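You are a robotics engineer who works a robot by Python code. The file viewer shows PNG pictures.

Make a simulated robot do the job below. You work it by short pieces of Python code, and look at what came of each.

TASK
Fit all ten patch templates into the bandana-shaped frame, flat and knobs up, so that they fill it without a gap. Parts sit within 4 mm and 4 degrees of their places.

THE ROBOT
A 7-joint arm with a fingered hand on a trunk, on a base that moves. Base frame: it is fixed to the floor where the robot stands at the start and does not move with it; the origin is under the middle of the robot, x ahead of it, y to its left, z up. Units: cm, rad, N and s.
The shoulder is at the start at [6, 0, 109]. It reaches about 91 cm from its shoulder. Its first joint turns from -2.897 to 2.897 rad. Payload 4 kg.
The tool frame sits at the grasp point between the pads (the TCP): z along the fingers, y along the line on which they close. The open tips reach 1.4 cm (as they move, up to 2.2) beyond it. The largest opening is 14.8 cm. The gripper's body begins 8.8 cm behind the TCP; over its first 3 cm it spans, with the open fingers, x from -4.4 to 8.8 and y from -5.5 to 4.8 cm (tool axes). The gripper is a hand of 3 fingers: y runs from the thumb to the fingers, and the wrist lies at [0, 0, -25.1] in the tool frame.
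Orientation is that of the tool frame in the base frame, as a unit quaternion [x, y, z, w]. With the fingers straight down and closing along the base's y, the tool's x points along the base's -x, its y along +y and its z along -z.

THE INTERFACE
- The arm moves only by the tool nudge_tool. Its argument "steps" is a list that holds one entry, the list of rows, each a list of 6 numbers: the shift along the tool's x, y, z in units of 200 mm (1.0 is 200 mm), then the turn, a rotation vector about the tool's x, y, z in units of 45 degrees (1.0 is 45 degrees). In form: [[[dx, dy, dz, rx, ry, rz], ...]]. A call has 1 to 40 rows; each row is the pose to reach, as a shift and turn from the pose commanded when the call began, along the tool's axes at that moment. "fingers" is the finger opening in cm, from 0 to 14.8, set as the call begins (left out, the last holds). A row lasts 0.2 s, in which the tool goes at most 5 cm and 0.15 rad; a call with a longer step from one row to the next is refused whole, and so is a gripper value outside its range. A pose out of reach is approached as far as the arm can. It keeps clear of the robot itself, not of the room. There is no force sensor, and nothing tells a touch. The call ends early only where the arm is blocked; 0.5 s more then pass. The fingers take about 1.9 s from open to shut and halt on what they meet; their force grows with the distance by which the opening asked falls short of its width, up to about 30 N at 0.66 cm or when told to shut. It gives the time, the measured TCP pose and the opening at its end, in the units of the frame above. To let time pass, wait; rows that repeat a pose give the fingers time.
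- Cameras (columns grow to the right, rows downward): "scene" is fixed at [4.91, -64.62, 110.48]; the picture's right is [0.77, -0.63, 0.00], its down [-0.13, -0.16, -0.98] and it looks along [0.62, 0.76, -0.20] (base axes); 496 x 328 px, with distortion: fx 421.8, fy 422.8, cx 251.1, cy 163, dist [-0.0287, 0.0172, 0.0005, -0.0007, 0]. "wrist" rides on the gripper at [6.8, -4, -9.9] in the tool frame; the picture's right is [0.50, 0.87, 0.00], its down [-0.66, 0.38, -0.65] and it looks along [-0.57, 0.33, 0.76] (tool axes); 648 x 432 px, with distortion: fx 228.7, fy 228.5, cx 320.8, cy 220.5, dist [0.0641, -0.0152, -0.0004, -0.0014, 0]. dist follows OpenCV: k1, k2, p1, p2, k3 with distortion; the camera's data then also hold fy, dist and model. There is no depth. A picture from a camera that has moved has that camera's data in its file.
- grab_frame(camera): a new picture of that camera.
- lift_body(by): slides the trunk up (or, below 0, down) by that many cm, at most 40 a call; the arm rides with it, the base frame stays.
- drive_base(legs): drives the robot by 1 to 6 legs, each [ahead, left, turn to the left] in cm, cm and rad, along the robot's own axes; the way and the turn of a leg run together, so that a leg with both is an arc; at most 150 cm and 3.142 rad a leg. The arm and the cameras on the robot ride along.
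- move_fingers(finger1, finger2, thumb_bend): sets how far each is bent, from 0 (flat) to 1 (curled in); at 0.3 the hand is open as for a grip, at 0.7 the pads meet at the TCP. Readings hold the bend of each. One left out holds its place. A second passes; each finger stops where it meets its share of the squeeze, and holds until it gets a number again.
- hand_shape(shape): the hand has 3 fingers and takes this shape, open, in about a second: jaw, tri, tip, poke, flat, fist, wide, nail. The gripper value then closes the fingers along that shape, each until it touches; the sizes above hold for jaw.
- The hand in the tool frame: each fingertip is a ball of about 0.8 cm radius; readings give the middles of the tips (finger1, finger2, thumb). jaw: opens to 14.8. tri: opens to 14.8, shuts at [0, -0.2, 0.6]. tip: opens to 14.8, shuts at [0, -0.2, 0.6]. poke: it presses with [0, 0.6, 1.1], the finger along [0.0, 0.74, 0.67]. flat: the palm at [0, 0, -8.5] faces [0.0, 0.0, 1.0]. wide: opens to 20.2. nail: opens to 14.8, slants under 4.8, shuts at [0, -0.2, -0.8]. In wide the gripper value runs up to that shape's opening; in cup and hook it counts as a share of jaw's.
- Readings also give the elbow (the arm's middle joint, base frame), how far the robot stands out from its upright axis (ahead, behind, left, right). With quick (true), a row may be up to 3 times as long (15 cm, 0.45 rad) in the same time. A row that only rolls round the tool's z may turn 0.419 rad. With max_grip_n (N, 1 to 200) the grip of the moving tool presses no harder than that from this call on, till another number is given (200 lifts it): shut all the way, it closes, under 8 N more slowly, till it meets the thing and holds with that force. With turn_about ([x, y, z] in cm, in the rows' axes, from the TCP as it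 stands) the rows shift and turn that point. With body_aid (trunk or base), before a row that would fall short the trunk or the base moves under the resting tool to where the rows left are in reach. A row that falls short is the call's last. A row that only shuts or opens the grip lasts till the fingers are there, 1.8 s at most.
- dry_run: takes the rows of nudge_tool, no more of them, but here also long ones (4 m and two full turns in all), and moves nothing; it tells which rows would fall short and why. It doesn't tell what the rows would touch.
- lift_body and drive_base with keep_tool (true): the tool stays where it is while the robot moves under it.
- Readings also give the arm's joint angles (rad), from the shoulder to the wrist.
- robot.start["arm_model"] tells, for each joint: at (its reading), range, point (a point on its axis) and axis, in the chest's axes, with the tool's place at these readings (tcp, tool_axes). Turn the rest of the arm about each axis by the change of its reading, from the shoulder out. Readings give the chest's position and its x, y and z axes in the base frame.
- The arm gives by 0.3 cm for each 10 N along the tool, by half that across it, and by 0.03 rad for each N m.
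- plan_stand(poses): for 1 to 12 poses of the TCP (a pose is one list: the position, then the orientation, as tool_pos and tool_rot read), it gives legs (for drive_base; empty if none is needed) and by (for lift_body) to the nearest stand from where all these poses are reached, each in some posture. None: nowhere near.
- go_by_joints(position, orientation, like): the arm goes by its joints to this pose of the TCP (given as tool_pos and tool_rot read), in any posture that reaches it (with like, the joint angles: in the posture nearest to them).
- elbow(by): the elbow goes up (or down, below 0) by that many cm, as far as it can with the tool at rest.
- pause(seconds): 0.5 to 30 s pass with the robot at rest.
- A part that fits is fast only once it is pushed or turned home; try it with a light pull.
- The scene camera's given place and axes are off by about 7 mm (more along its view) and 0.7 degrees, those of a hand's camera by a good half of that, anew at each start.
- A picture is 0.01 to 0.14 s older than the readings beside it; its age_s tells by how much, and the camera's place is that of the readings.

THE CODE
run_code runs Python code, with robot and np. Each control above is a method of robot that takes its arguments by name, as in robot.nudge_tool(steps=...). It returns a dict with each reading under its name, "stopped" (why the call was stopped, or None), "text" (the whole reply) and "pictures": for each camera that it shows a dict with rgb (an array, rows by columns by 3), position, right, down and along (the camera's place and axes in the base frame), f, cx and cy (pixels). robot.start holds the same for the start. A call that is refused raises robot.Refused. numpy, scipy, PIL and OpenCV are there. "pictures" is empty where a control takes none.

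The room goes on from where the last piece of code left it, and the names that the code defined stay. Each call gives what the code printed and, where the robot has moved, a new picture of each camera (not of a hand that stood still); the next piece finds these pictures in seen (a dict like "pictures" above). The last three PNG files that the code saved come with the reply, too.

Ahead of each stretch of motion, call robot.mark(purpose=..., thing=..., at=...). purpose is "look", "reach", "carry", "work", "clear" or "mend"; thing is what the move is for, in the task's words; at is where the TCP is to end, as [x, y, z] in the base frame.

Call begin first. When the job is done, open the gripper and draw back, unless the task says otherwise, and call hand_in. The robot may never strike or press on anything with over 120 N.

Request:
begin()

```text
The code runs in /workdir/runs/start0.
t: 0.0
tool_pos: [33.92, -20.53, 109.95]
tool_rot: [0.0, 1.0, 0.0, 0.0]
width: 14.83
shape: jaw
bend: [0.3, 0.3, 0.3]
fingertips: [[7.09, 4.16, 0.59], [-7.1, 4.05, 0.63], [-0.1, -8.21, 0.62]]
joint angles: [-0.03, -0.024, -0.653, 1.939, -0.016, 1.222, -2.189]
elbow: [7.97, -2.32, 142.41]
trunk travel left (down, up): [-52.5, 6.5]
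robot x, y, heading: [0.0, 0.18, -0.003]
stands out: [42.2, 28.5, 33.0, 29.6]
chest position: [0.04, 0.11, 109.04]
chest axes: [[1.0, 0.0, 0.0], [0.0, 1.0, 0.0], [0.0, 0.0, 1.0]]
at 0 s; pictures: scene, wrist
```

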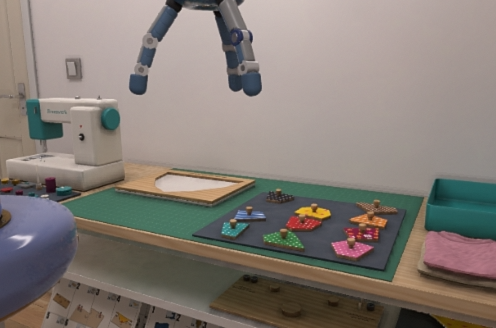

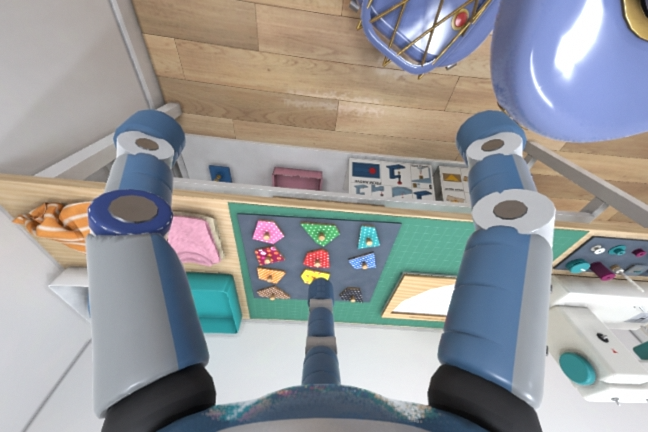

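```python
import json, os
from PIL import Image
s=robot.start
print(s.keys())
for k,v in s.items():
    if k!='pictures': print(k, v)
for c,p in s['pictures'].items():
    print(c,{k:(v if k!='rgb' else v.shape) for k,v in p.items()})
sc=s['pictures']['scene']['rgb']; wr=s['pictures']['wrist']['rgb']
Image.fromarray(sc[150:290,100:430]).resize((330*4,140*4),Image.BICUBIC).save('a.png')
Image.fromarray(wr[190:340,220:480]).resize((260*5,150*5),Image.BICUBIC).save('b.png')
print(os.getcwd(), os.listdir('.'))
```

```text
dict_keys(['stopped', 'text', 't', 'tool_pos', 'tool_rot', 'width', 'shape', 'bend', 'fingertips', 'joint angles', 'elbow', 'trunk travel left (down, up)', 'robot x, y, heading', 'stands out', 'chest position', 'chest axes', 'pictures', 'arm_model'])
stopped None
text t: 0.0
tool_pos: [33.92, -20.53, 109.95]
tool_rot: [0.0, 1.0, 0.0, 0.0]
width: 14.83
shape: jaw
bend: [0.3, 0.3, 0.3]
fingertips: [[7.09, 4.16, 0.59], [-7.1, 4.05, 0.63], [-0.1, -8.21, 0.62]]
joint angles: [-0.03, -0.024, -0.653, 1.939, -0.016, 1.222, -2.189]
elbow: [7.97, -2.32, 142.41]
trunk travel left (down, up): [-52.5, 6.5]
robot x, y, heading: [0.0, 0.18, -0.003]
stands out: [42.2, 28.5, 33.0, 29.6]
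chest position: [0.04, 0.11, 109.04]
chest axes: [[1.0, 0.0, 0.0], [0.0, 1.0, 0.0], [0.0, 0.0, 1.0]]
t 0.0
tool_pos [33.92, -20.53, 109.95]
tool_rot [0.0, 1.0, 0.0, 0.0]
width 14.83
shape jaw
bend [0.3, 0.3, 0.3]
fingertips [[7.09, 4.16, 0.59], [-7.1, 4.05, 0.63], [-0.1, -8.21, 0.62]]
joint angles [-0.03, -0.024, -0.653, 1.939, -0.016, 1.222, -2.189]
elbow [7.97, -2.32, 142.41]
trunk travel left (down, up) [-52.5, 6.5]
robot x, y, heading [0.0, 0.18, -0.003]
stands out [42.2, 28.5, 33.0, 29.6]
chest position [0.04, 0.11, 109.04]
chest axes [[1.0, 0.0, 0.0], [0.0, 1.0, 0.0], [0.0, 0.0, 1.0]]
arm_model {'at': [-0.03002, -0.02426, -0.65345, 1.93976, -0.01553, 1.22103, -2.18864], 'range': [[-2.86234, 2.86234], [-1.46608, 2.05949], [-2.56563, 2.56563], [0.03491, 2.56563], [-2.86234, 2.86234], [-2.00713, 2.00713], [-3.00197, 3.00197]], 'point': [[6.0, 0.0, -16.17], [6.0, 0.0, 0.02], [5.76, -0.01, 10.11], [8.15, -2.16, 33.74], [17.06, -8.56, 33.62], [33.9, -20.53, 26.09], [33.9, -20.53, 19.09]], 'axis': [[0.0, 0.0, -1.0], [-0.0301, 0.9995, 0.0], [-0.0242, -0.0008, 0.9997], [0.5836, 0.8119, 0.0147], [0.7657, -0.5443, -0.3427], [0.5794, 0.8151, 0.0001], [0.0001, 0.0001, -1.0]], 'slides': [False, False, False, False, False, False, False], 'tcp': [33.9, -20.53, 1.02], 'tool_axes': [[-1.0, 0.0001, -0.0001], [0.0001, 1.0, 0.0001], [0.0001, 0.0001, -1.0]]}
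scene {'position': array([  4.91, -64.62, 110.48]), 'right': array([ 0.7747, -0.6323,  0.    ]), 'down': array([-0.1268, -0.1554, -0.9797]), 'along': array([ 0.6195,  0.759 , -0.2006]), 'f': 421.8, 'cx': 251.1, 'cy': 163.0, 'fy': 422.8, 'dist': array([-0.0287,  0.0172,  0.0005, -0.0007,  0.    ]), 'model': 'radial', 'age_s': 0.087, 'rgb': (328, 496, 3)}
wrist {'position': array([ 27.15, -24.48, 119.93]), 'right': array([-0.4987,  0.8668,  0.002 ]), 'down': array([0.657 , 0.3765, 0.6532]), 'along': array([ 0.5654,  0.3271, -0.7572]), 'f': 228.7, 'cx': 320.8, 'cy': 220.5, 'fy': 228.5, 'dist': array([ 0.0641, -0.0152, -0.0004, -0.0014,  0.    ]), 'model': 'radial', 'age_s': 0.095, 'rgb': (432, 648, 3)}
/workdir/runs/start0 ['now.json', '.link', '.new', 'a.png', '.mark', '.shown', 'printed.txt', 'pics', 'b.png']
at 0 s; pictures: a.png, b.png
```

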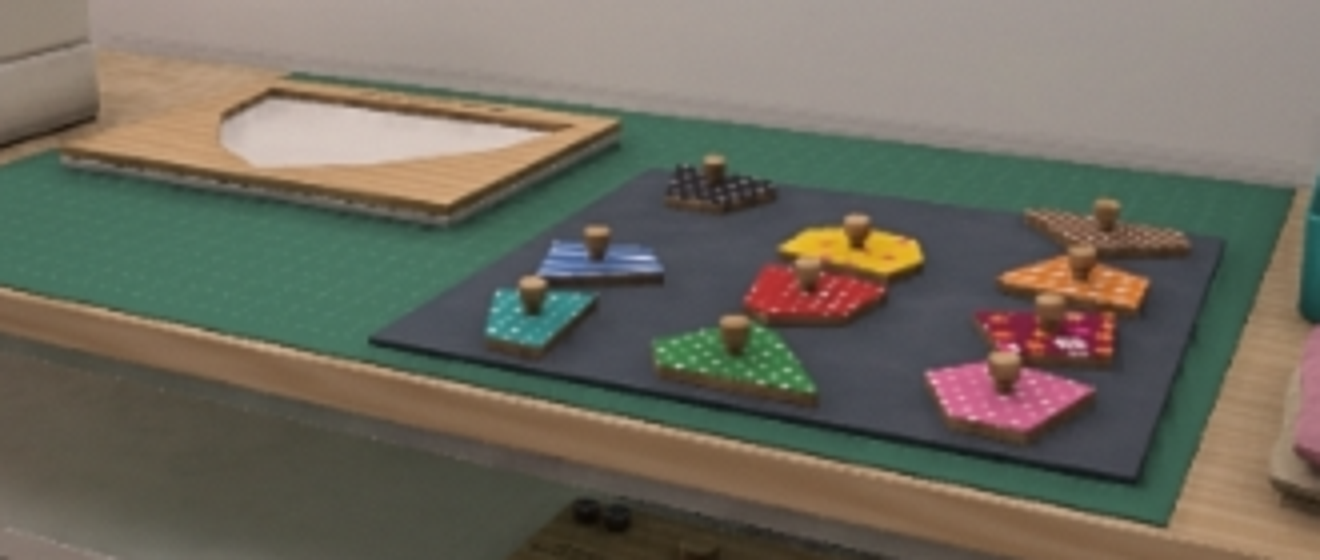

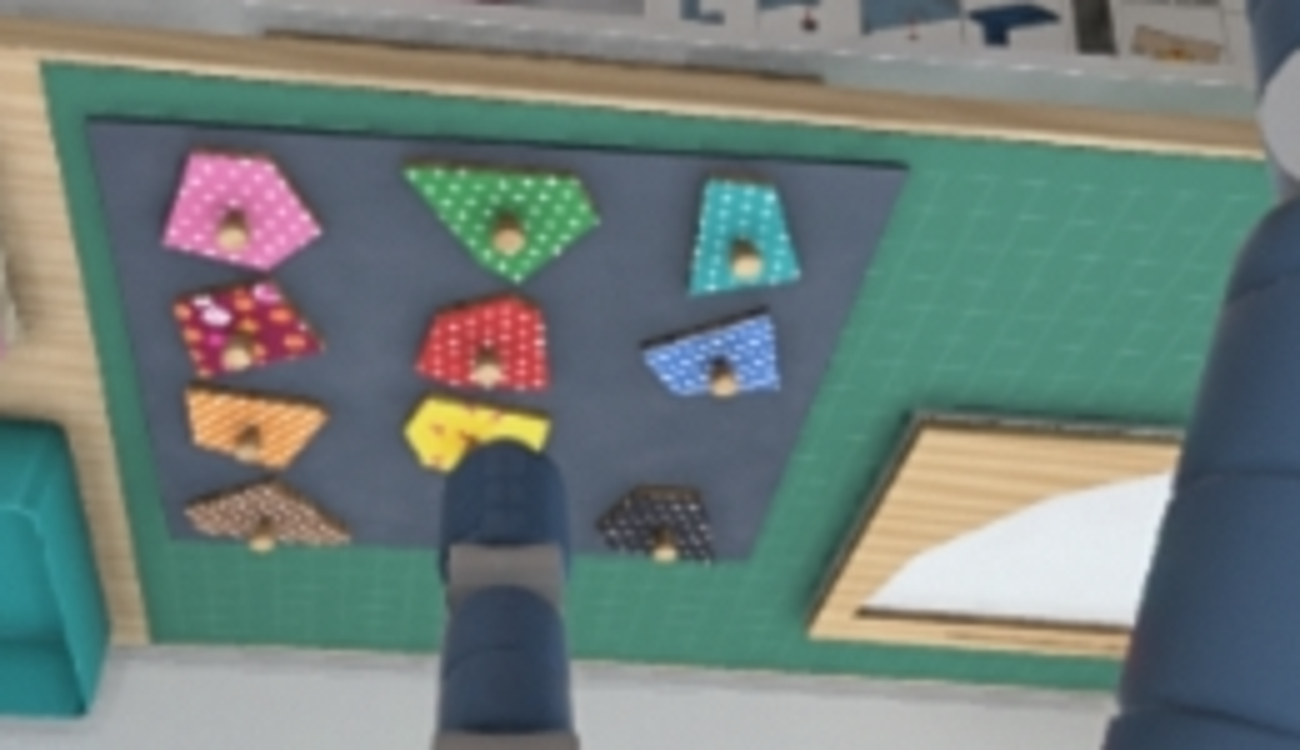

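```python
import cv2
from scipy.spatial.transform import Rotation as Rot
def KD(p):
    return np.array([[p['f'],0,p['cx']],[0,p['fy'],p['cy']],[0,0,1.]]), np.array(p['dist'],float)
def CR(p):
    M=np.stack([p['right'],p['down'],p['along']],1).astype(float)
    U,_,Vt=np.linalg.svd(M); return U@Vt
def rays(p,uv):
    K,D=KD(p); uv=np.asarray(uv,float).reshape(-1,1,2)
    n=cv2.undistortPointsIter(uv,K,D,None,None,(cv2.TERM_CRITERIA_COUNT|cv2.TERM_CRITERIA_EPS,50,1e-10)).reshape(-1,2)
    d=np.c_[n,np.ones(len(n))]@CR(p).T
    return d/np.linalg.norm(d,axis=1,keepdims=True)
def proj(p,X):
    K,D=KD(p); X=np.asarray(X,float).reshape(-1,3)
    c=(X-p['position'])@CR(p)
    x=c[:,0]/c[:,2]; y=c[:,1]/c[:,2]; r2=x*x+y*y
    k=1+D[0]*r2+D[1]*r2*r2+D[4]*r2**3
    xd=x*k+2*D[2]*x*y+D[3]*(r2+2*x*x); yd=y*k+D[2]*(r2+2*y*y)+2*D[3]*x*y
    return np.c_[K[0,0]*xd+K[0,2],K[1,1]*yd+K[1,2]]
def onz(p,uv,z):
    d=rays(p,uv); t=(z-p['position'][2])/d[:,2]
    return p['position']+d*t[:,None]
def tri(obs):
    A=np.zeros((3,3));b=np.zeros(3)
    for p,uv in obs:
        d=rays(p,uv)[0]; M=np.eye(3)-np.outer(d,d); A+=M; b+=M@p['position']
    X=np.linalg.solve(A,b)
    return X,[np.round(proj(p,X)[0]-uv,1) for p,uv in obs]
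S0=s['pictures']['scene']; W0=s['pictures']['wrist']
fa=lambda x,y:(100+(x+.5)/4-.5,150+(y+.5)/4-.5)
fb=lambda x,y:(220+(x+.5)/5-.5,190+(y+.5)/5-.5)
pairs={'pink':((1005,357),(233,237)),'green':((735,320),(508,238)),'teal':((532,281),(746,264)),'mag':((1050,298),(237,356)),'red':((808,260),(487,371)),'blue':((597,230),(723,383)),'orange':((1083,250),(247,446)),'brown':((1106,203),(262,540)),'black':((714,158),(665,551)),
'matFR':((1138,478),(88,120)),'matFL':((371,340),(908,165)),'matBL':((655,169),(750,560)),'matBR':((1226,240),(170,541)),'gFR':((1167,524),(41,61)),'frFR':((445,208),(922,424)),'frBR':((620,119),(810,636)),'inBR':((572,124),(857,612))}
for k,(a,b) in pairs.items():
    X,e=tri([(S0,fa(*a)),(W0,fb(*b))]); print(k,X.round(1),e)
```

```text
pink [ 69.7 -16.   78.9] [array([-1.3,  0.9]), array([-1. ,  0.8])]
green [62.7 -4.1 79.1] [array([-1.2,  0.5]), array([-0.9,  0.6])]
teal [58.1  7.4 79.2] [array([-1. ,  0.2]), array([-0.8,  0.4])]
mag [ 78.3 -12.5  79. ] [array([-1.2,  0.8]), array([-0.9,  0.7])]
red [72.4  0.1 79.2] [array([-1.3,  0.7]), array([-1. ,  0.7])]
blue [66.5 12.1 79.3] [array([-1.2,  0.4]), array([-0.9,  0.5])]
orange [86.1 -8.9 79.1] [array([-1.7,  1.3]), array([-1.3,  1.1])]
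brown [95.4 -4.1 79.1] [array([-1.4,  1.2]), array([-1.1,  1.1])]
black [82.7 19.4 79.4] [array([-1.4,  0.7]), array([-1.1,  0.8])]
matFR [ 68.7 -24.5  75.9] [array([-1.6,  1. ]), array([-1.2,  0.8])]
matFL [50.6 12.4 76.1] [array([-1.2,  0.1]), array([-1. ,  0.4])]
matBL [85.3 28.9 76.1] [array([-1.8,  0.7]), array([-1.4,  0.9])]
matBR [103.5  -8.1  76. ] [array([-1. ,  0.9]), array([-0.8,  0.8])]
gFR [ 66.6 -27.5  75.5] [array([-1.5,  1. ]), array([-1.1,  0.8])]
frFR [65.  26.3 77.7] [array([-0.7,  0.1]), array([-0.6,  0.2])]
frBR [88.9 37.  78. ] [array([-1.1,  0.4]), array([-0.9,  0.6])]
inBR [83.9 37.1 78.3] [array([-1.4,  0.4]), array([-1.1,  0.6])]
at 0 s; pictures: none, as the robot has not moved
```

```python
def ortho(p,z,x0,x1,y0,y1,res,ang=0.0,interp=cv2.INTER_CUBIC):
    # picture: up = +u, left = +v ; (u,v) axes turned by ang
    us=np.arange(x1,x0,-res); vs=np.arange(y1,y0,-res)
    V,U=np.meshgrid(vs,us)
    c,s_=np.cos(ang),np.sin(ang)
    X=np.stack([c*U-s_*V,s_*U+c*V,np.full_like(U,z)],-1).reshape(-1,3)
    uv=proj(p,X); dep=(X-p['position'])@CR(p)
    bad=(dep[:,2]<0.5)|((dep[:,0]**2+dep[:,1]**2)>3.4*dep[:,2]**2)
    uv[bad]=-100
    uv=uv.reshape(U.shape+(2,)).astype(np.float32)
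    return cv2.remap(p['rgb'],uv[...,0],uv[...,1],interp)
def grid(im,x0,x1,y0,y1,res,step=10):
    im=im.copy()
    for u in np.arange(np.ceil(x0/step)*step,x1,step):
        r=int(round((x1-u)/res)); cv2.line(im,(0,r),(im.shape[1],r),(255,255,255),1); cv2.putText(im,'%g'%u,(2,r-2),0,0.45,(255,255,0),1)
    for v in np.arange(np.ceil(y0/step)*step,y1,step):
        r=int(round((y1-v)/res)); cv2.line(im,(r,0),(r,im.shape[0]),(255,255,255),1); cv2.putText(im,'%g'%v,(r+2,12),0,0.45,(255,255,0),1)
    return im
ang=np.radians(26)
B=(30,115,-75,65,0.11)
Image.fromarray(grid(ortho(S0,77,*B,ang),*B)).save('a.png')
Image.fromarray(grid(ortho(W0,77,*B,ang),*B)).save('b.png')
Image.fromarray(sc).resize((496*3,328*3),Image.BICUBIC).save('c.png')
```

```text
at 0 s; pictures: a.png, b.png, c.png
```

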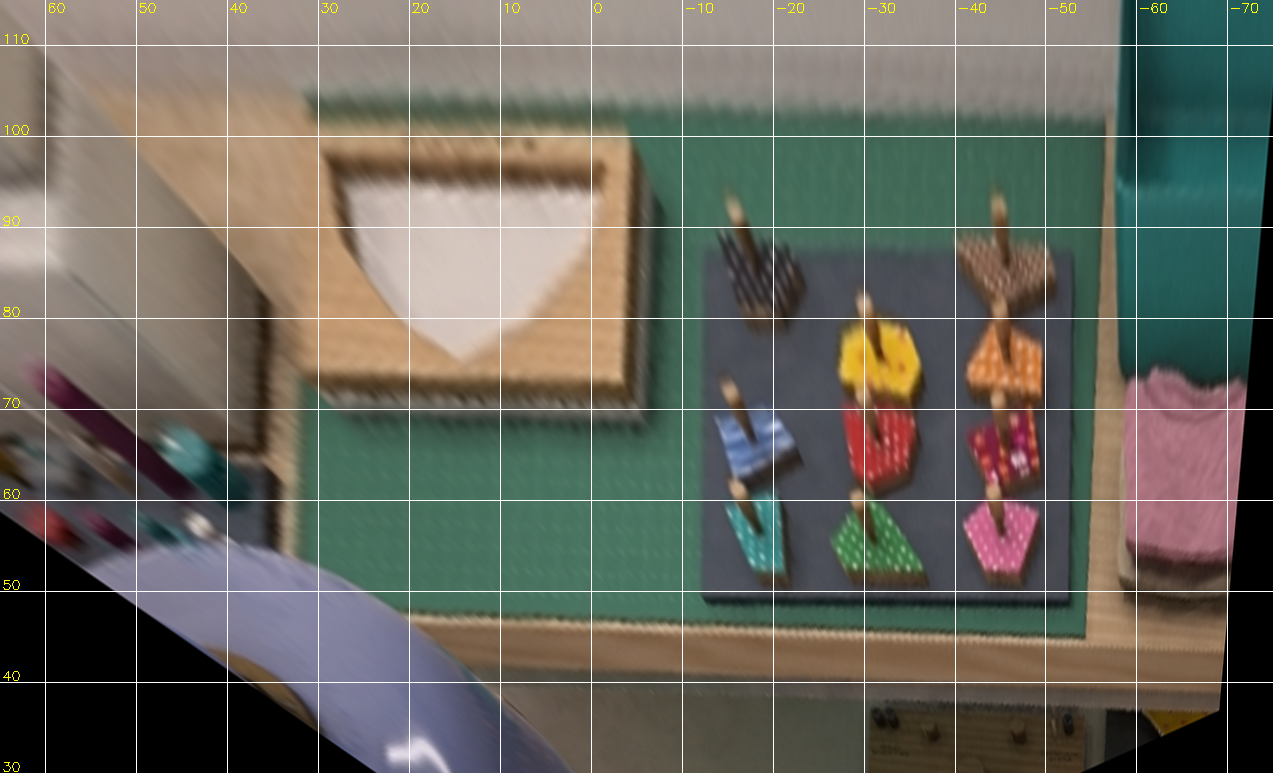

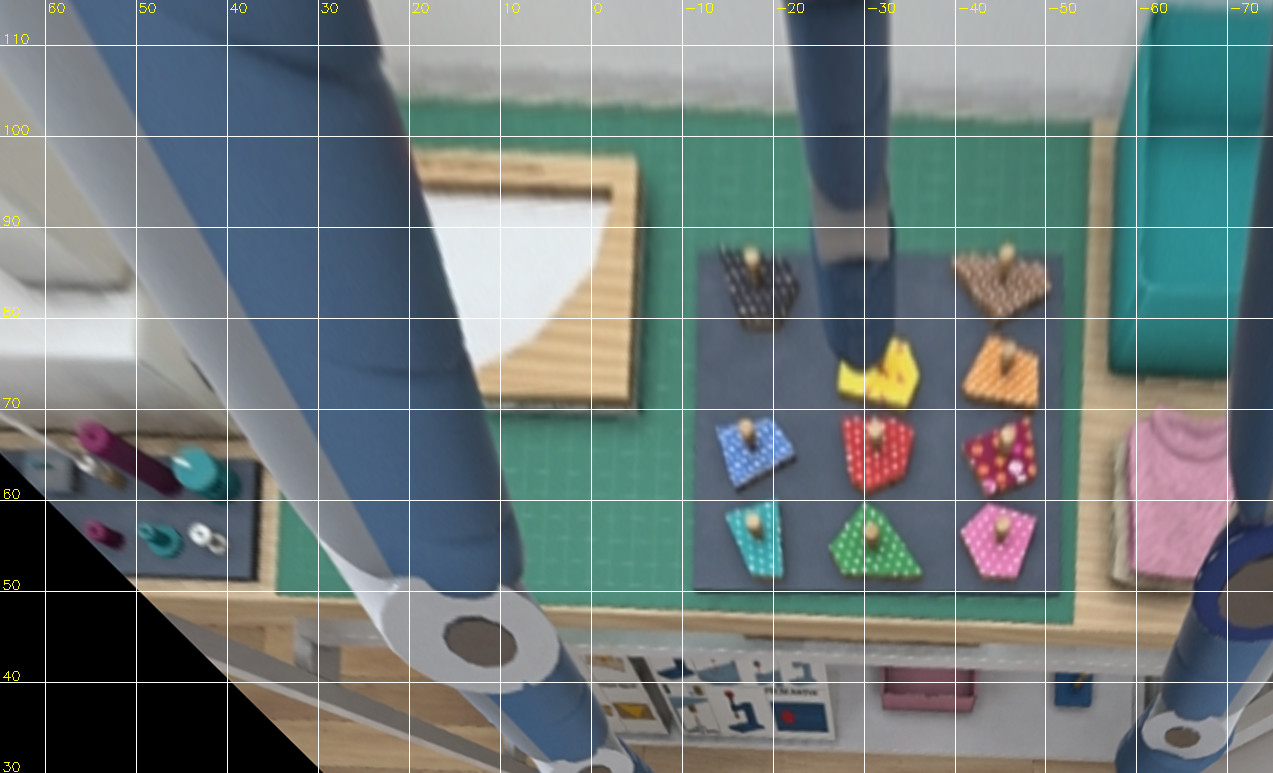

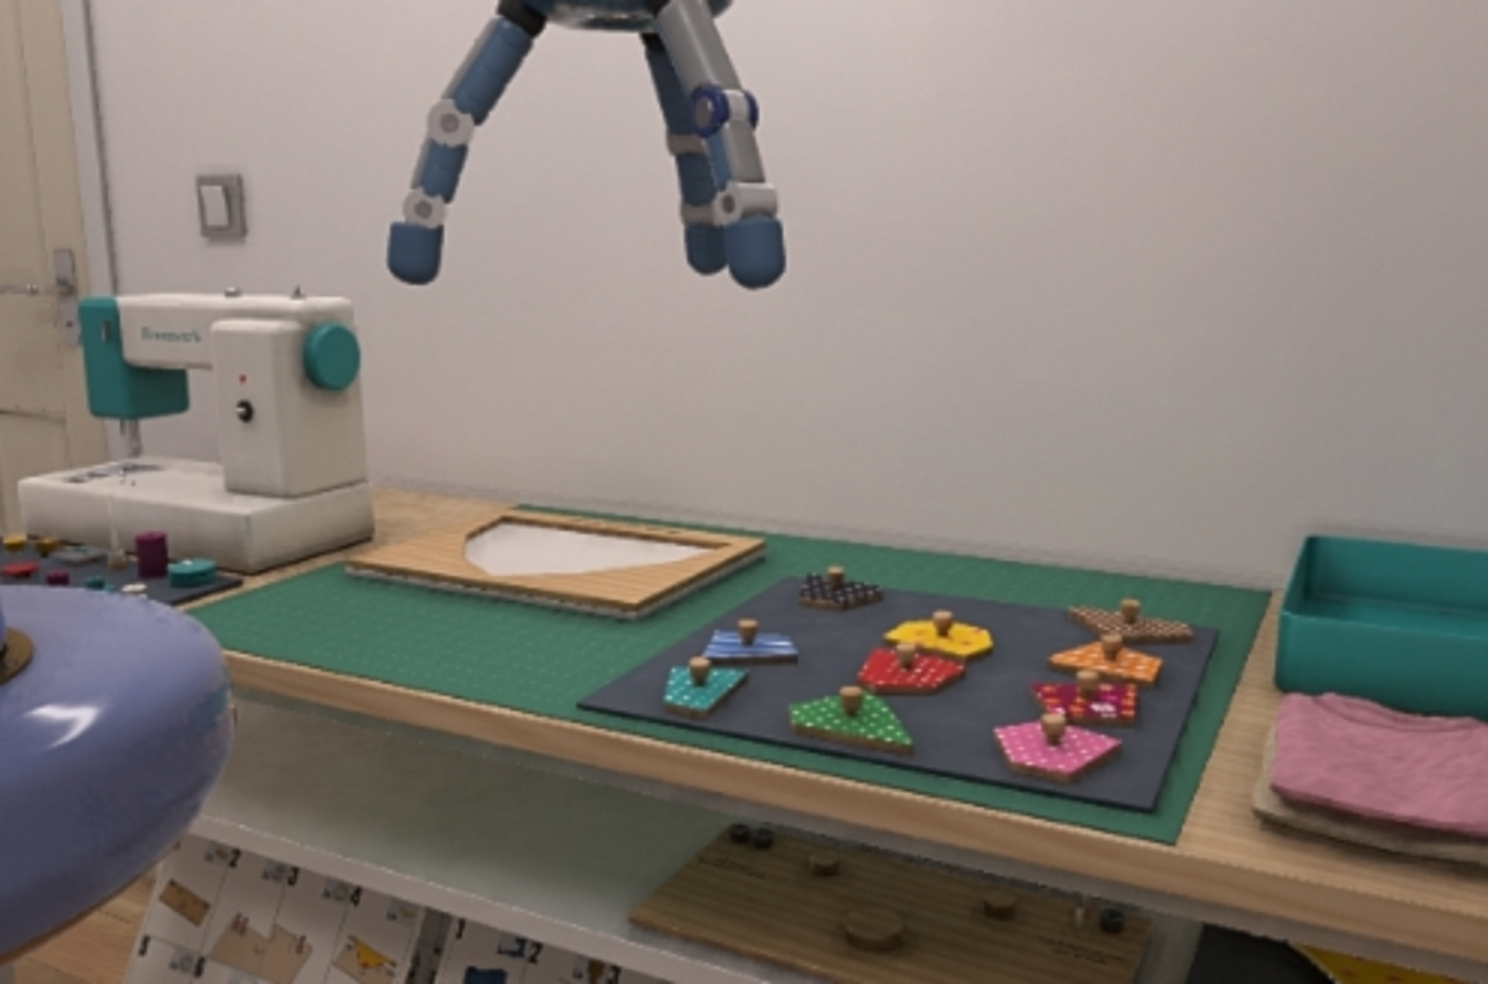

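```python
Image.fromarray(wr[0:230,150:648]).resize((498*3,230*3),Image.BICUBIC).save('a.png')
def uvT(X,a=np.radians(24)):
    X=np.atleast_2d(X); c,s_=np.cos(a),np.sin(a); return np.c_[c*X[:,0]+s_*X[:,1],-s_*X[:,0]+c*X[:,1],X[:,2]]
for uv in [(420,73),(380,55),(360,20),(460,62),(490,30)]:
    print('base',uv,[onz(W0,uv,z)[0][:2].round(1) for z in (10,20,30,40)])
for uv in [(493,60),(505,105),(540,135),(590,143),(640,135)]:
    print('chest',uv,[onz(W0,uv,z)[0][:2].round(1) for z in (80,85,90,95)])
for uv in [(200,135),(330,144),(440,152)]:
    print('lowshelf',uv,[uvT(onz(W0,uv,z))[0][:2].round(1) for z in (5,10,15,20,30)])
for uv in [(200,181),(330,194),(440,203)]:
    print('midshelf',uv,[uvT(onz(W0,uv,z))[0][:2].round(1) for z in (40,50,55,60)])
for uv in [(70,272),(140,294),(220,322)]:
    print('midshelf scene',uv,[uvT(onz(S0,uv,z))[0][:2].round(1) for z in (40,50,55,60)])
for uv in [(80,218),(250,258),(490,311)]:
    print('edge scene',uv,[uvT(onz(S0,uv,z))[0][:2].round(1) for z in (75.3,)])
def T2B(u,v,z,a=np.radians(26)):
    c,s_=np.cos(a),np.sin(a); return [c*u-s_*v,s_*u+c*v,z]
q=[0,1,0,0]
for name,P in {'all':[(84,-46),(55,-45),(55,-19),(90,23),(90,1)],'frame':[(90,23),(90,1),(77,13)],'one':[(90,0)]}.items():
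    print(name,robot.plan_stand(poses=[T2B(u,v,79)+q for u,v in P]))
```

```text
base (420, 73) [array([21.9, 18.6]), array([22.3, 14.7]), array([22.8, 10.8]), array([23.3,  6.9])]
base (380, 55) [array([25.2,  0.9]), array([25.4, -1.4]), array([25.5, -3.7]), array([25.7, -6. ])]
base (360, 20) [array([ 21.1, -11.6]), array([ 21.7, -12.8]), array([ 22.2, -14. ]), array([ 22.8, -15.1])]
base (460, 62) [array([11.9, 29.4]), array([13.3, 24.5]), array([14.7, 19.6]), array([16.1, 14.7])]
base (490, 30) [array([ 0.7, 30.8]), array([ 3.1, 25.7]), array([ 5.5, 20.7]), array([ 7.9, 15.7])]
chest (493, 60) [array([19.3, -1.1]), array([20.3, -4. ]), array([21.3, -6.9]), array([22.2, -9.9])]
chest (505, 105) [array([21.9,  5.9]), array([22.6,  2.1]), array([23.3, -1.7]), array([23.9, -5.5])]
chest (540, 135) [array([22. , 15.4]), array([22.7, 10.4]), array([23.3,  5.4]), array([23.9,  0.4])]
chest (590, 143) [array([18.8, 24.1]), array([19.8, 18. ]), array([20.9, 12. ]), array([21.9,  5.9])]
chest (640, 135) [array([14.1, 29.7]), array([15.7, 22.9]), array([17.4, 16.1]), array([19. ,  9.3])]
lowshelf (200, 135) [array([ 64.2, -87.8]), array([ 62. , -85.4]), array([ 59.9, -83. ]), array([ 57.7, -80.7]), array([ 53.4, -75.9])]
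lowshelf (330, 144) [array([ 61.4, -23.6]), array([ 59.4, -24. ]), array([ 57.4, -24.4]), array([ 55.4, -24.9]), array([ 51.3, -25.7])]
lowshelf (440, 152) [array([60.3, 33.9]), array([58.4, 31. ]), array([56.4, 28.1]), array([54.4, 25.1]), array([50.4, 19.3])]
midshelf (200, 181) [array([ 67.8, -75.6]), array([ 61.1, -70.4]), array([ 57.8, -67.7]), array([ 54.5, -65.1])]
midshelf (330, 194) [array([ 68.4, -23.8]), array([ 61.7, -25. ]), array([ 58.4, -25.6]), array([ 55. , -26.2])]
midshelf (440, 203) [array([68.4, 23.6]), array([61.7, 16.5]), array([58.4, 12.9]), array([55. ,  9.3])]
midshelf scene (70, 272) [array([76.5, 63.6]), array([62.6, 45.9]), array([55.6, 37. ]), array([48.6, 28.2])]
midshelf scene (140, 294) [array([75.9, 29.5]), array([62. , 16.7]), array([55.1, 10.3]), array([48.1,  3.8])]
midshelf scene (220, 322) [array([73.8, -2.5]), array([ 60.3, -10.8]), array([ 53.5, -15. ]), array([ 46.7, -19.1])]
edge scene (80, 218) [array([49.7, 23.9])]
edge scene (250, 258) [array([ 47.8, -25.6])]
edge scene (490, 311) [array([ 47. , -67.6])]
all {'stopped': None, 'text': 'legs: None\nby: None', 'legs': None, 'by': None, 'pictures': {}}
frame {'stopped': None, 'text': 'legs: [[22.5, 30.0, 0.0]]\nby: 0.0', 'legs': [[22.5, 30.0, 0.0]], 'by': 0.0, 'pictures': {}}
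one {'stopped': None, 'text': 'legs: [[30.0, 15.0, 0.0]]\nby: 0.0', 'legs': [[30.0, 15.0, 0.0]], 'by': 0.0, 'pictures': {}}
at 0 s; pictures: scene, wrist, a.png
```

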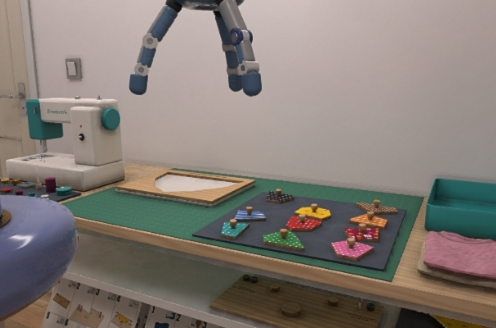

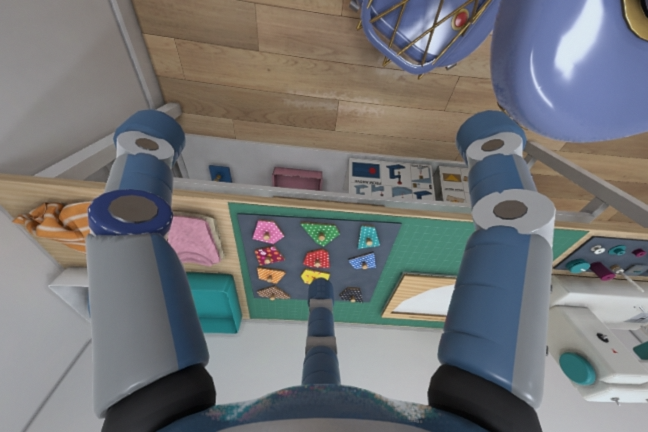

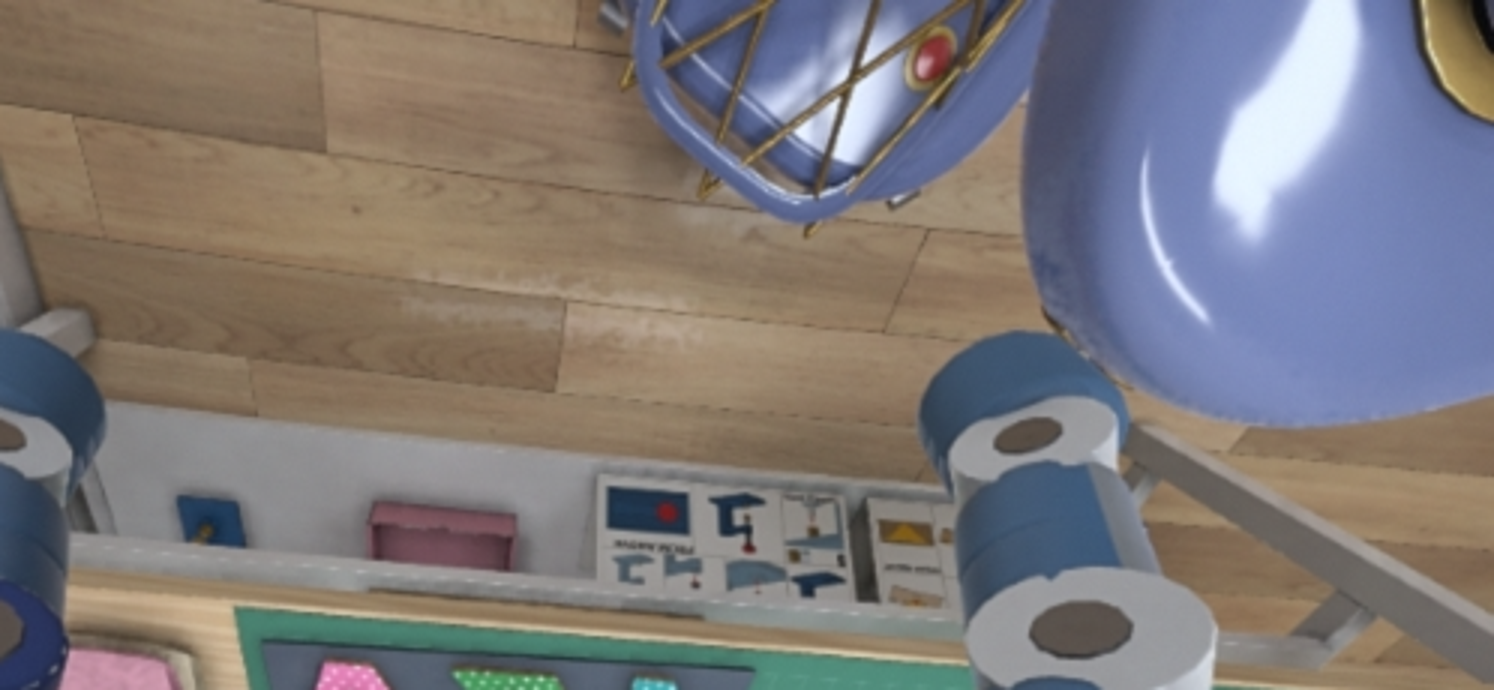

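```python
Image.fromarray(sc[260:328,30:260]).resize((230*6,68*6),Image.BICUBIC).save('a.png')
Image.fromarray(wr[140:220,330:490]).resize((160*8,80*8),Image.BICUBIC).save('b.png')
A=np.radians(23.5)
for uv in [(530,147),(590,182),(648,218),(178,108),(150,112),(120,20)]:
    print('foot',uv,[uvT(onz(W0,uv,z),A)[0][:2].round(1) for z in (0,5,10,30)])
def rows_for(cur_p,cur_R,poses):
    out=[]
    for p,R in poses:
        d=cur_R.T@(np.asarray(p)-cur_p)/20.0
        rv=Rot.from_matrix(cur_R.T@R).as_rotvec()/(np.pi/4)
        out.append([float(x) for x in np.r_[d,rv]])
    return out
p0=np.array(s['tool_pos']); R0=Rot.from_quat(s['tool_rot']).as_matrix()
for d in (56,60,62,63,64,65,66):
    r=robot.dry_run(steps=[rows_for(p0,R0,[((6+d,0,79),R0)])])
    print(d,r['text'])
```

```text
foot (530, 147) [array([55.1, 82.3]), array([53.4, 77.5]), array([51.7, 72.7]), array([45.1, 53.4])]
foot (590, 182) [array([ 71.5, 130.4]), array([ 69.2, 123.6]), array([ 66.8, 116.8]), array([57.4, 89.5])]
foot (648, 218) [array([ 92.5, 189.7]), array([ 89.3, 180.4]), array([ 86.1, 171.1]), array([ 73.2, 133.9])]
foot (178, 108) [array([ 55.3, -96.6]), array([ 53.7, -93.9]), array([ 52. , -91.3]), array([ 45.3, -80.7])]
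foot (150, 112) [array([  58.9, -110. ]), array([  57.1, -106.8]), array([  55.3, -103.6]), array([ 48. , -90.8])]
foot (120, 20) [array([  26.2, -108.5]), array([  25.7, -105.3]), array([  25.3, -102.2]), array([ 23.4, -89.7])]
56 every row is in reach
fingertips at the last pose, as now bent (base frame): [[54.9, 4.1, 78.5], [69.1, 4.1, 78.5], [62.0, -8.2, 78.5]]
60 every row is in reach
fingertips at the last pose, as now bent (base frame): [[58.9, 4.1, 78.5], [73.1, 4.1, 78.5], [66.0, -8.2, 78.5]]
62 every row is in reach
fingertips at the last pose, as now bent (base frame): [[60.9, 4.1, 78.5], [75.1, 4.1, 78.5], [68.0, -8.2, 78.5]]
63 every row is in reach
fingertips at the last pose, as now bent (base frame): [[61.9, 4.1, 78.5], [76.1, 4.1, 78.5], [69.0, -8.2, 78.5]]
64 every row is in reach
fingertips at the last pose, as now bent (base frame): [[62.9, 4.1, 78.5], [77.1, 4.1, 78.5], [70.0, -8.2, 78.5]]
65 every row is in reach
fingertips at the last pose, as now bent (base frame): [[63.9, 4.1, 78.5], [78.1, 4.1, 78.5], [71.0, -8.2, 78.5]]
66 every row is in reach
fingertips at the last pose, as now bent (base frame): [[64.9, 4.1, 78.5], [79.1, 4.1, 78.5], [72.0, -8.2, 78.5]]
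at 0 s; pictures: scene, wrist, a.png, b.png
```

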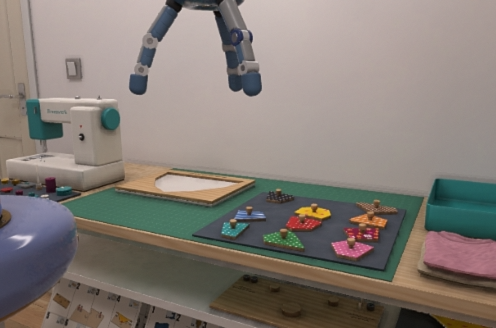

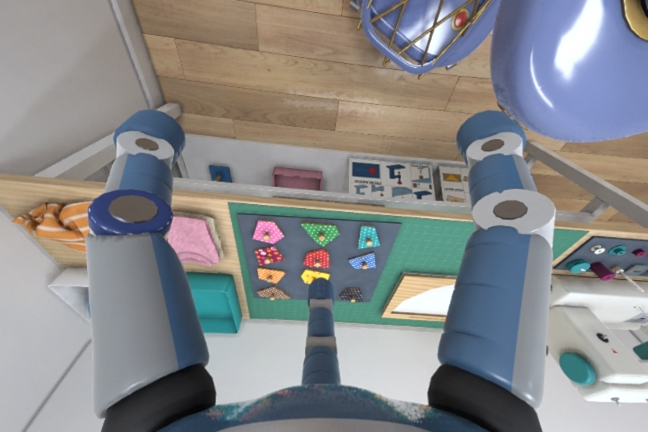

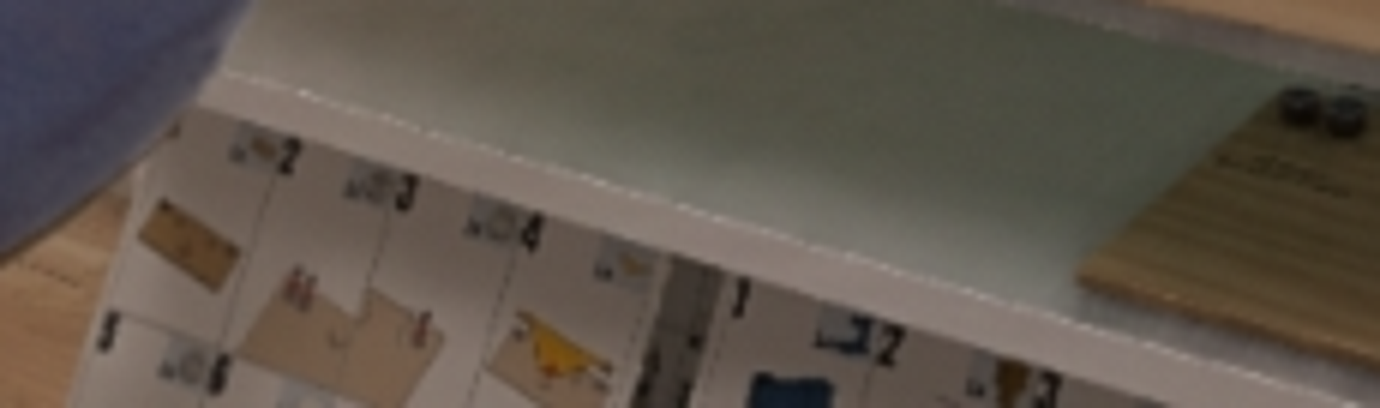

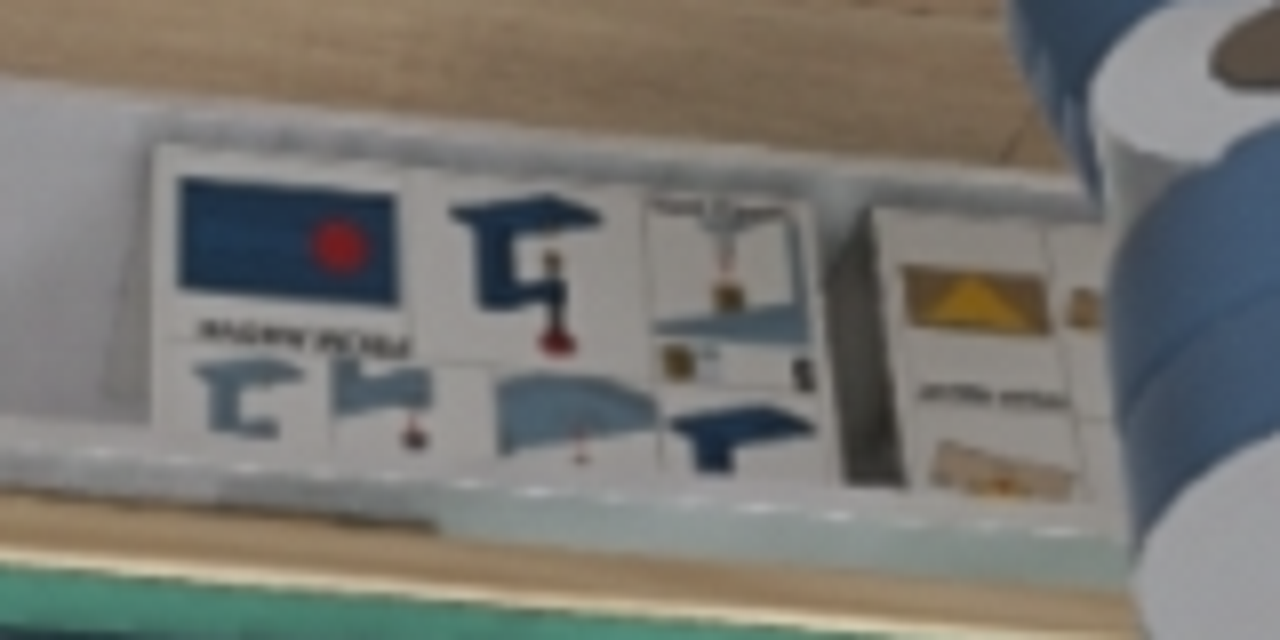

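```python
X,e=tri([(S0,(152.9,309.2)),(W0,(430.2,186.4))]); print(uvT(X,A),e)
X,e=tri([(S0,(30+790/6-.4,260+385/6-.4)),(W0,(330+740/8-.4,140+430/8-.4))]); print(uvT(X,A),e)
X,e=tri([(S0,(30+1078/6-.4,260+275/6-.4)),(W0,(330+438/8-.4,140+528/8-.4))]); print('board corner',uvT(X,A),e)
for z in (15,20,25,30,35,40):
    print(z,uvT(onz(W0,[(349,158),(431,165),(439,166)],z),A).round(1)[:,:2].tolist())
```

```text
[[54.70229492  8.14763975 51.59288898]] [array([-5.2, -0.4]), array([-4.2,  1.3])]
[[64.78782444 13.85727826 39.95005444]] [array([-3.6, -0.1]), array([-2.6,  0.9])]
board corner [[64.94228282 -3.65627914 50.38554759]] [array([-1.6,  0.2]), array([-1.1,  0.5])]
15 [[63.5, -13.8], [63.0, 27.3], [63.1, 31.4]]
20 [[61.2, -14.7], [60.7, 24.4], [60.8, 28.3]]
25 [[58.9, -15.6], [58.4, 21.5], [58.5, 25.2]]
30 [[56.6, -16.5], [56.1, 18.6], [56.3, 22.1]]
35 [[54.3, -17.5], [53.9, 15.7], [54.0, 19.1]]
40 [[52.0, -18.4], [51.6, 12.8], [51.7, 16.0]]
at 0 s; pictures: none, as the robot has not moved
```

```python
B=(48,92,-52,-8,0.04)
Image.fromarray(grid(ortho(W0,76.9,*B,A),*B,step=5)).save('a.png')
B=(68,100,-5,37,0.04)
Image.fromarray(grid(ortho(S0,77.8,*B,A),*B,step=5)).save('b.png')
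Image.fromarray(grid(ortho(W0,77.8,*B,A),*B,step=5)).save('c.png')
```

```text
at 0 s; pictures: a.png, b.png, c.png
```

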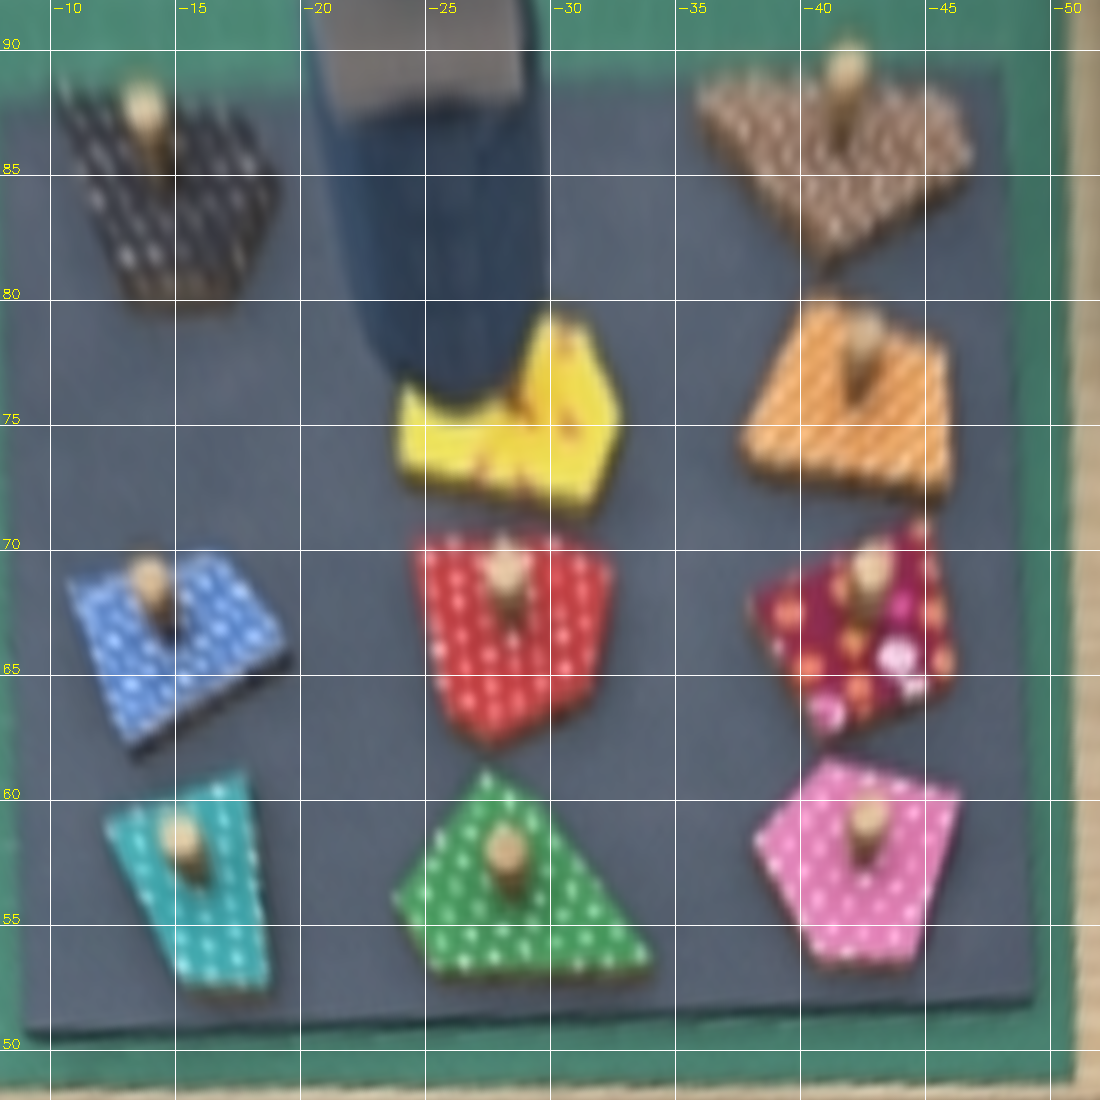

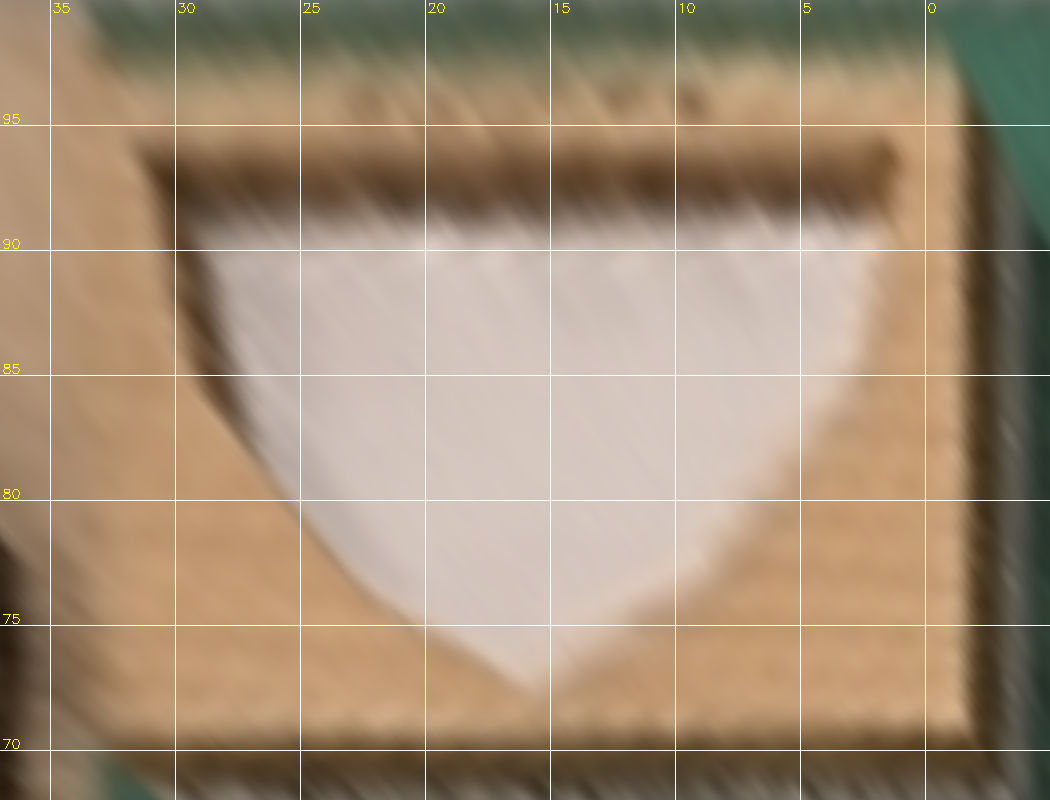

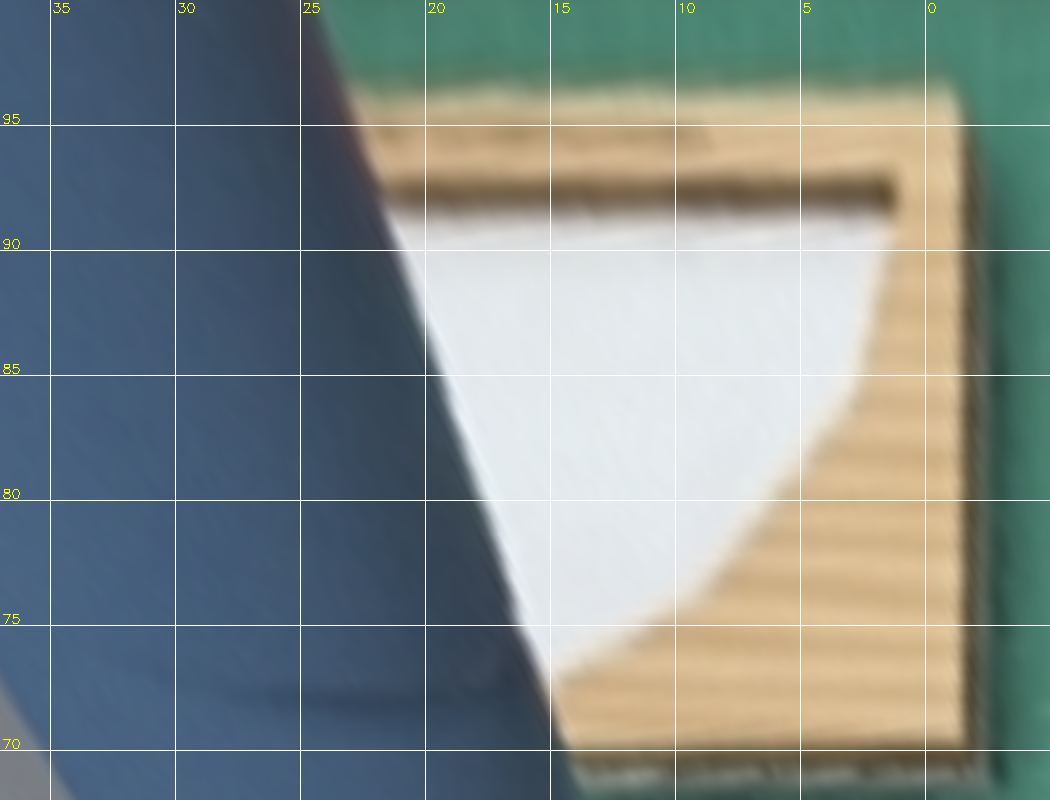

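```python
def T2B(u,v,z): 
    c,s_=np.cos(A),np.sin(A); return np.array([c*u-s_*v,s_*u+c*v,z])
def leg_to(cur,tgt):
    th=tgt[2]-cur[2]; c,s_=np.cos(cur[2]),np.sin(cur[2])
    d=np.array([[c,s_],[-s_,c]])@(np.array(tgt[:2])-np.array(cur[:2]))
    if abs(th)<1e-6: return [float(d[0]),float(d[1]),0.0]
    V=np.array([[np.sin(th)/th,-(1-np.cos(th))/th],[(1-np.cos(th))/th,np.sin(th)/th]])
    a=np.linalg.solve(V,d); return [float(a[0]),float(a[1]),float(th)]
c1=T2B(25.5,-13,0)
leg=leg_to([0,0,0],[c1[0],c1[1],A]); print(leg)
robot.mark(purpose='reach',thing='patch templates',at=[float(x) for x in T2B(25.5+33.9,-13-20.5,110)])
r=robot.drive_base(legs=[leg]); print(r['text'])
LOG=[]
def snap(tag,rd):
    p=robot.grab_frame(camera='wrist')
    q=p['pictures']['wrist']; q=dict(q); q['tag']=tag; q['rd']={k:v for k,v in rd.items() if k not in('pictures',)}
    q['rd2']={k:v for k,v in p.items() if k not in('pictures',)}
    LOG.append(q); return q
W1=snap('stand1',r); print(W1['rd2'])
```

```text
[27.807506060631038, -7.587800490152228, 0.41015237421866746]
t: 2.3
tool_pos: [67.16, -6.79, 109.94]
tool_rot: [-0.209, 0.978, 0.0, -0.001]
width: 14.83
shape: jaw
bend: [0.3, 0.3, 0.3]
fingertips: [[7.09, 4.16, 0.59], [-7.1, 4.05, 0.63], [-0.1, -8.21, 0.62]]
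joint angles: [-0.03, -0.023, -0.653, 1.939, -0.016, 1.222, -2.189]
elbow: [35.95, -0.22, 142.75]
trunk travel left (down, up): [-52.5, 6.5]
robot x, y, heading: [27.65, -2.18, 0.422]
stands out: [42.2, 34.0, 33.0, 29.9]
chest position: [27.84, -1.77, 109.05]
chest axes: [[0.9124, 0.4093, -0.0006], [-0.4093, 0.9124, -0.0001], [0.0005, 0.0003, 1.0]]
{'stopped': None, 'text': 'taken', 'taken': ''}
at 2 s; pictures: scene, wrist
```

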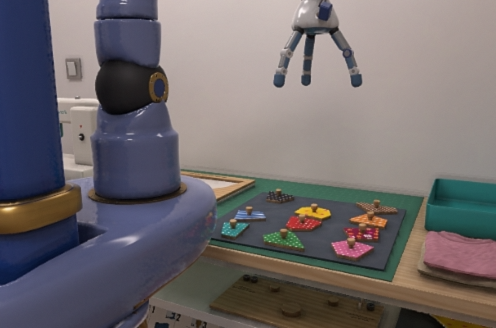

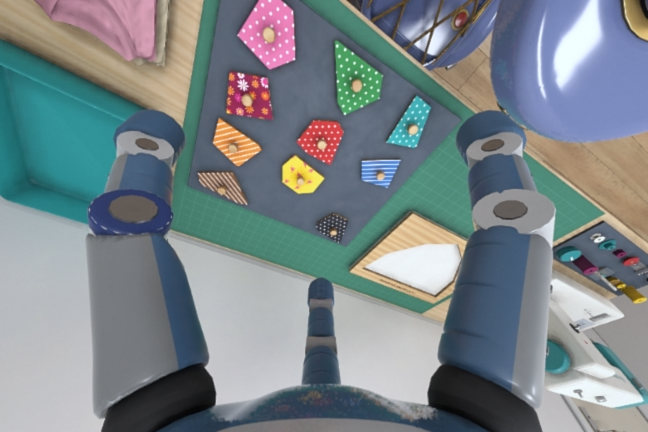

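```python
print({k:v for k,v in W1.items() if k not in('rgb','rd')})
B=(48,92,-52,-8,0.04)
Image.fromarray(grid(ortho(W1,76.9,*B,A),*B,step=50)).save('a.png')
B=(68,100,-5,37,0.04)
Image.fromarray(grid(ortho(W1,77.8,*B,A),*B,step=5)).save('b.png')
Image.fromarray(W1['rgb'][0:310,180:480]).resize((1200,1240),Image.BICUBIC).save('c.png')
```

```text
{'position': array([ 62.51, -13.13, 120.  ]), 'right': array([-0.8101,  0.5864,  0.0016]), 'down': array([0.4449, 0.6128, 0.6531]), 'along': array([ 0.3819,  0.5297, -0.7573]), 'f': 228.7, 'cx': 320.8, 'cy': 220.5, 'fy': 228.5, 'dist': array([ 0.0641, -0.0152, -0.0004, -0.0014,  0.    ]), 'model': 'radial', 'age_s': 0.1, 'tag': 'stand1', 'rd2': {'stopped': None, 'text': 'taken', 'taken': ''}}
at 2 s; pictures: a.png, b.png, c.png
```

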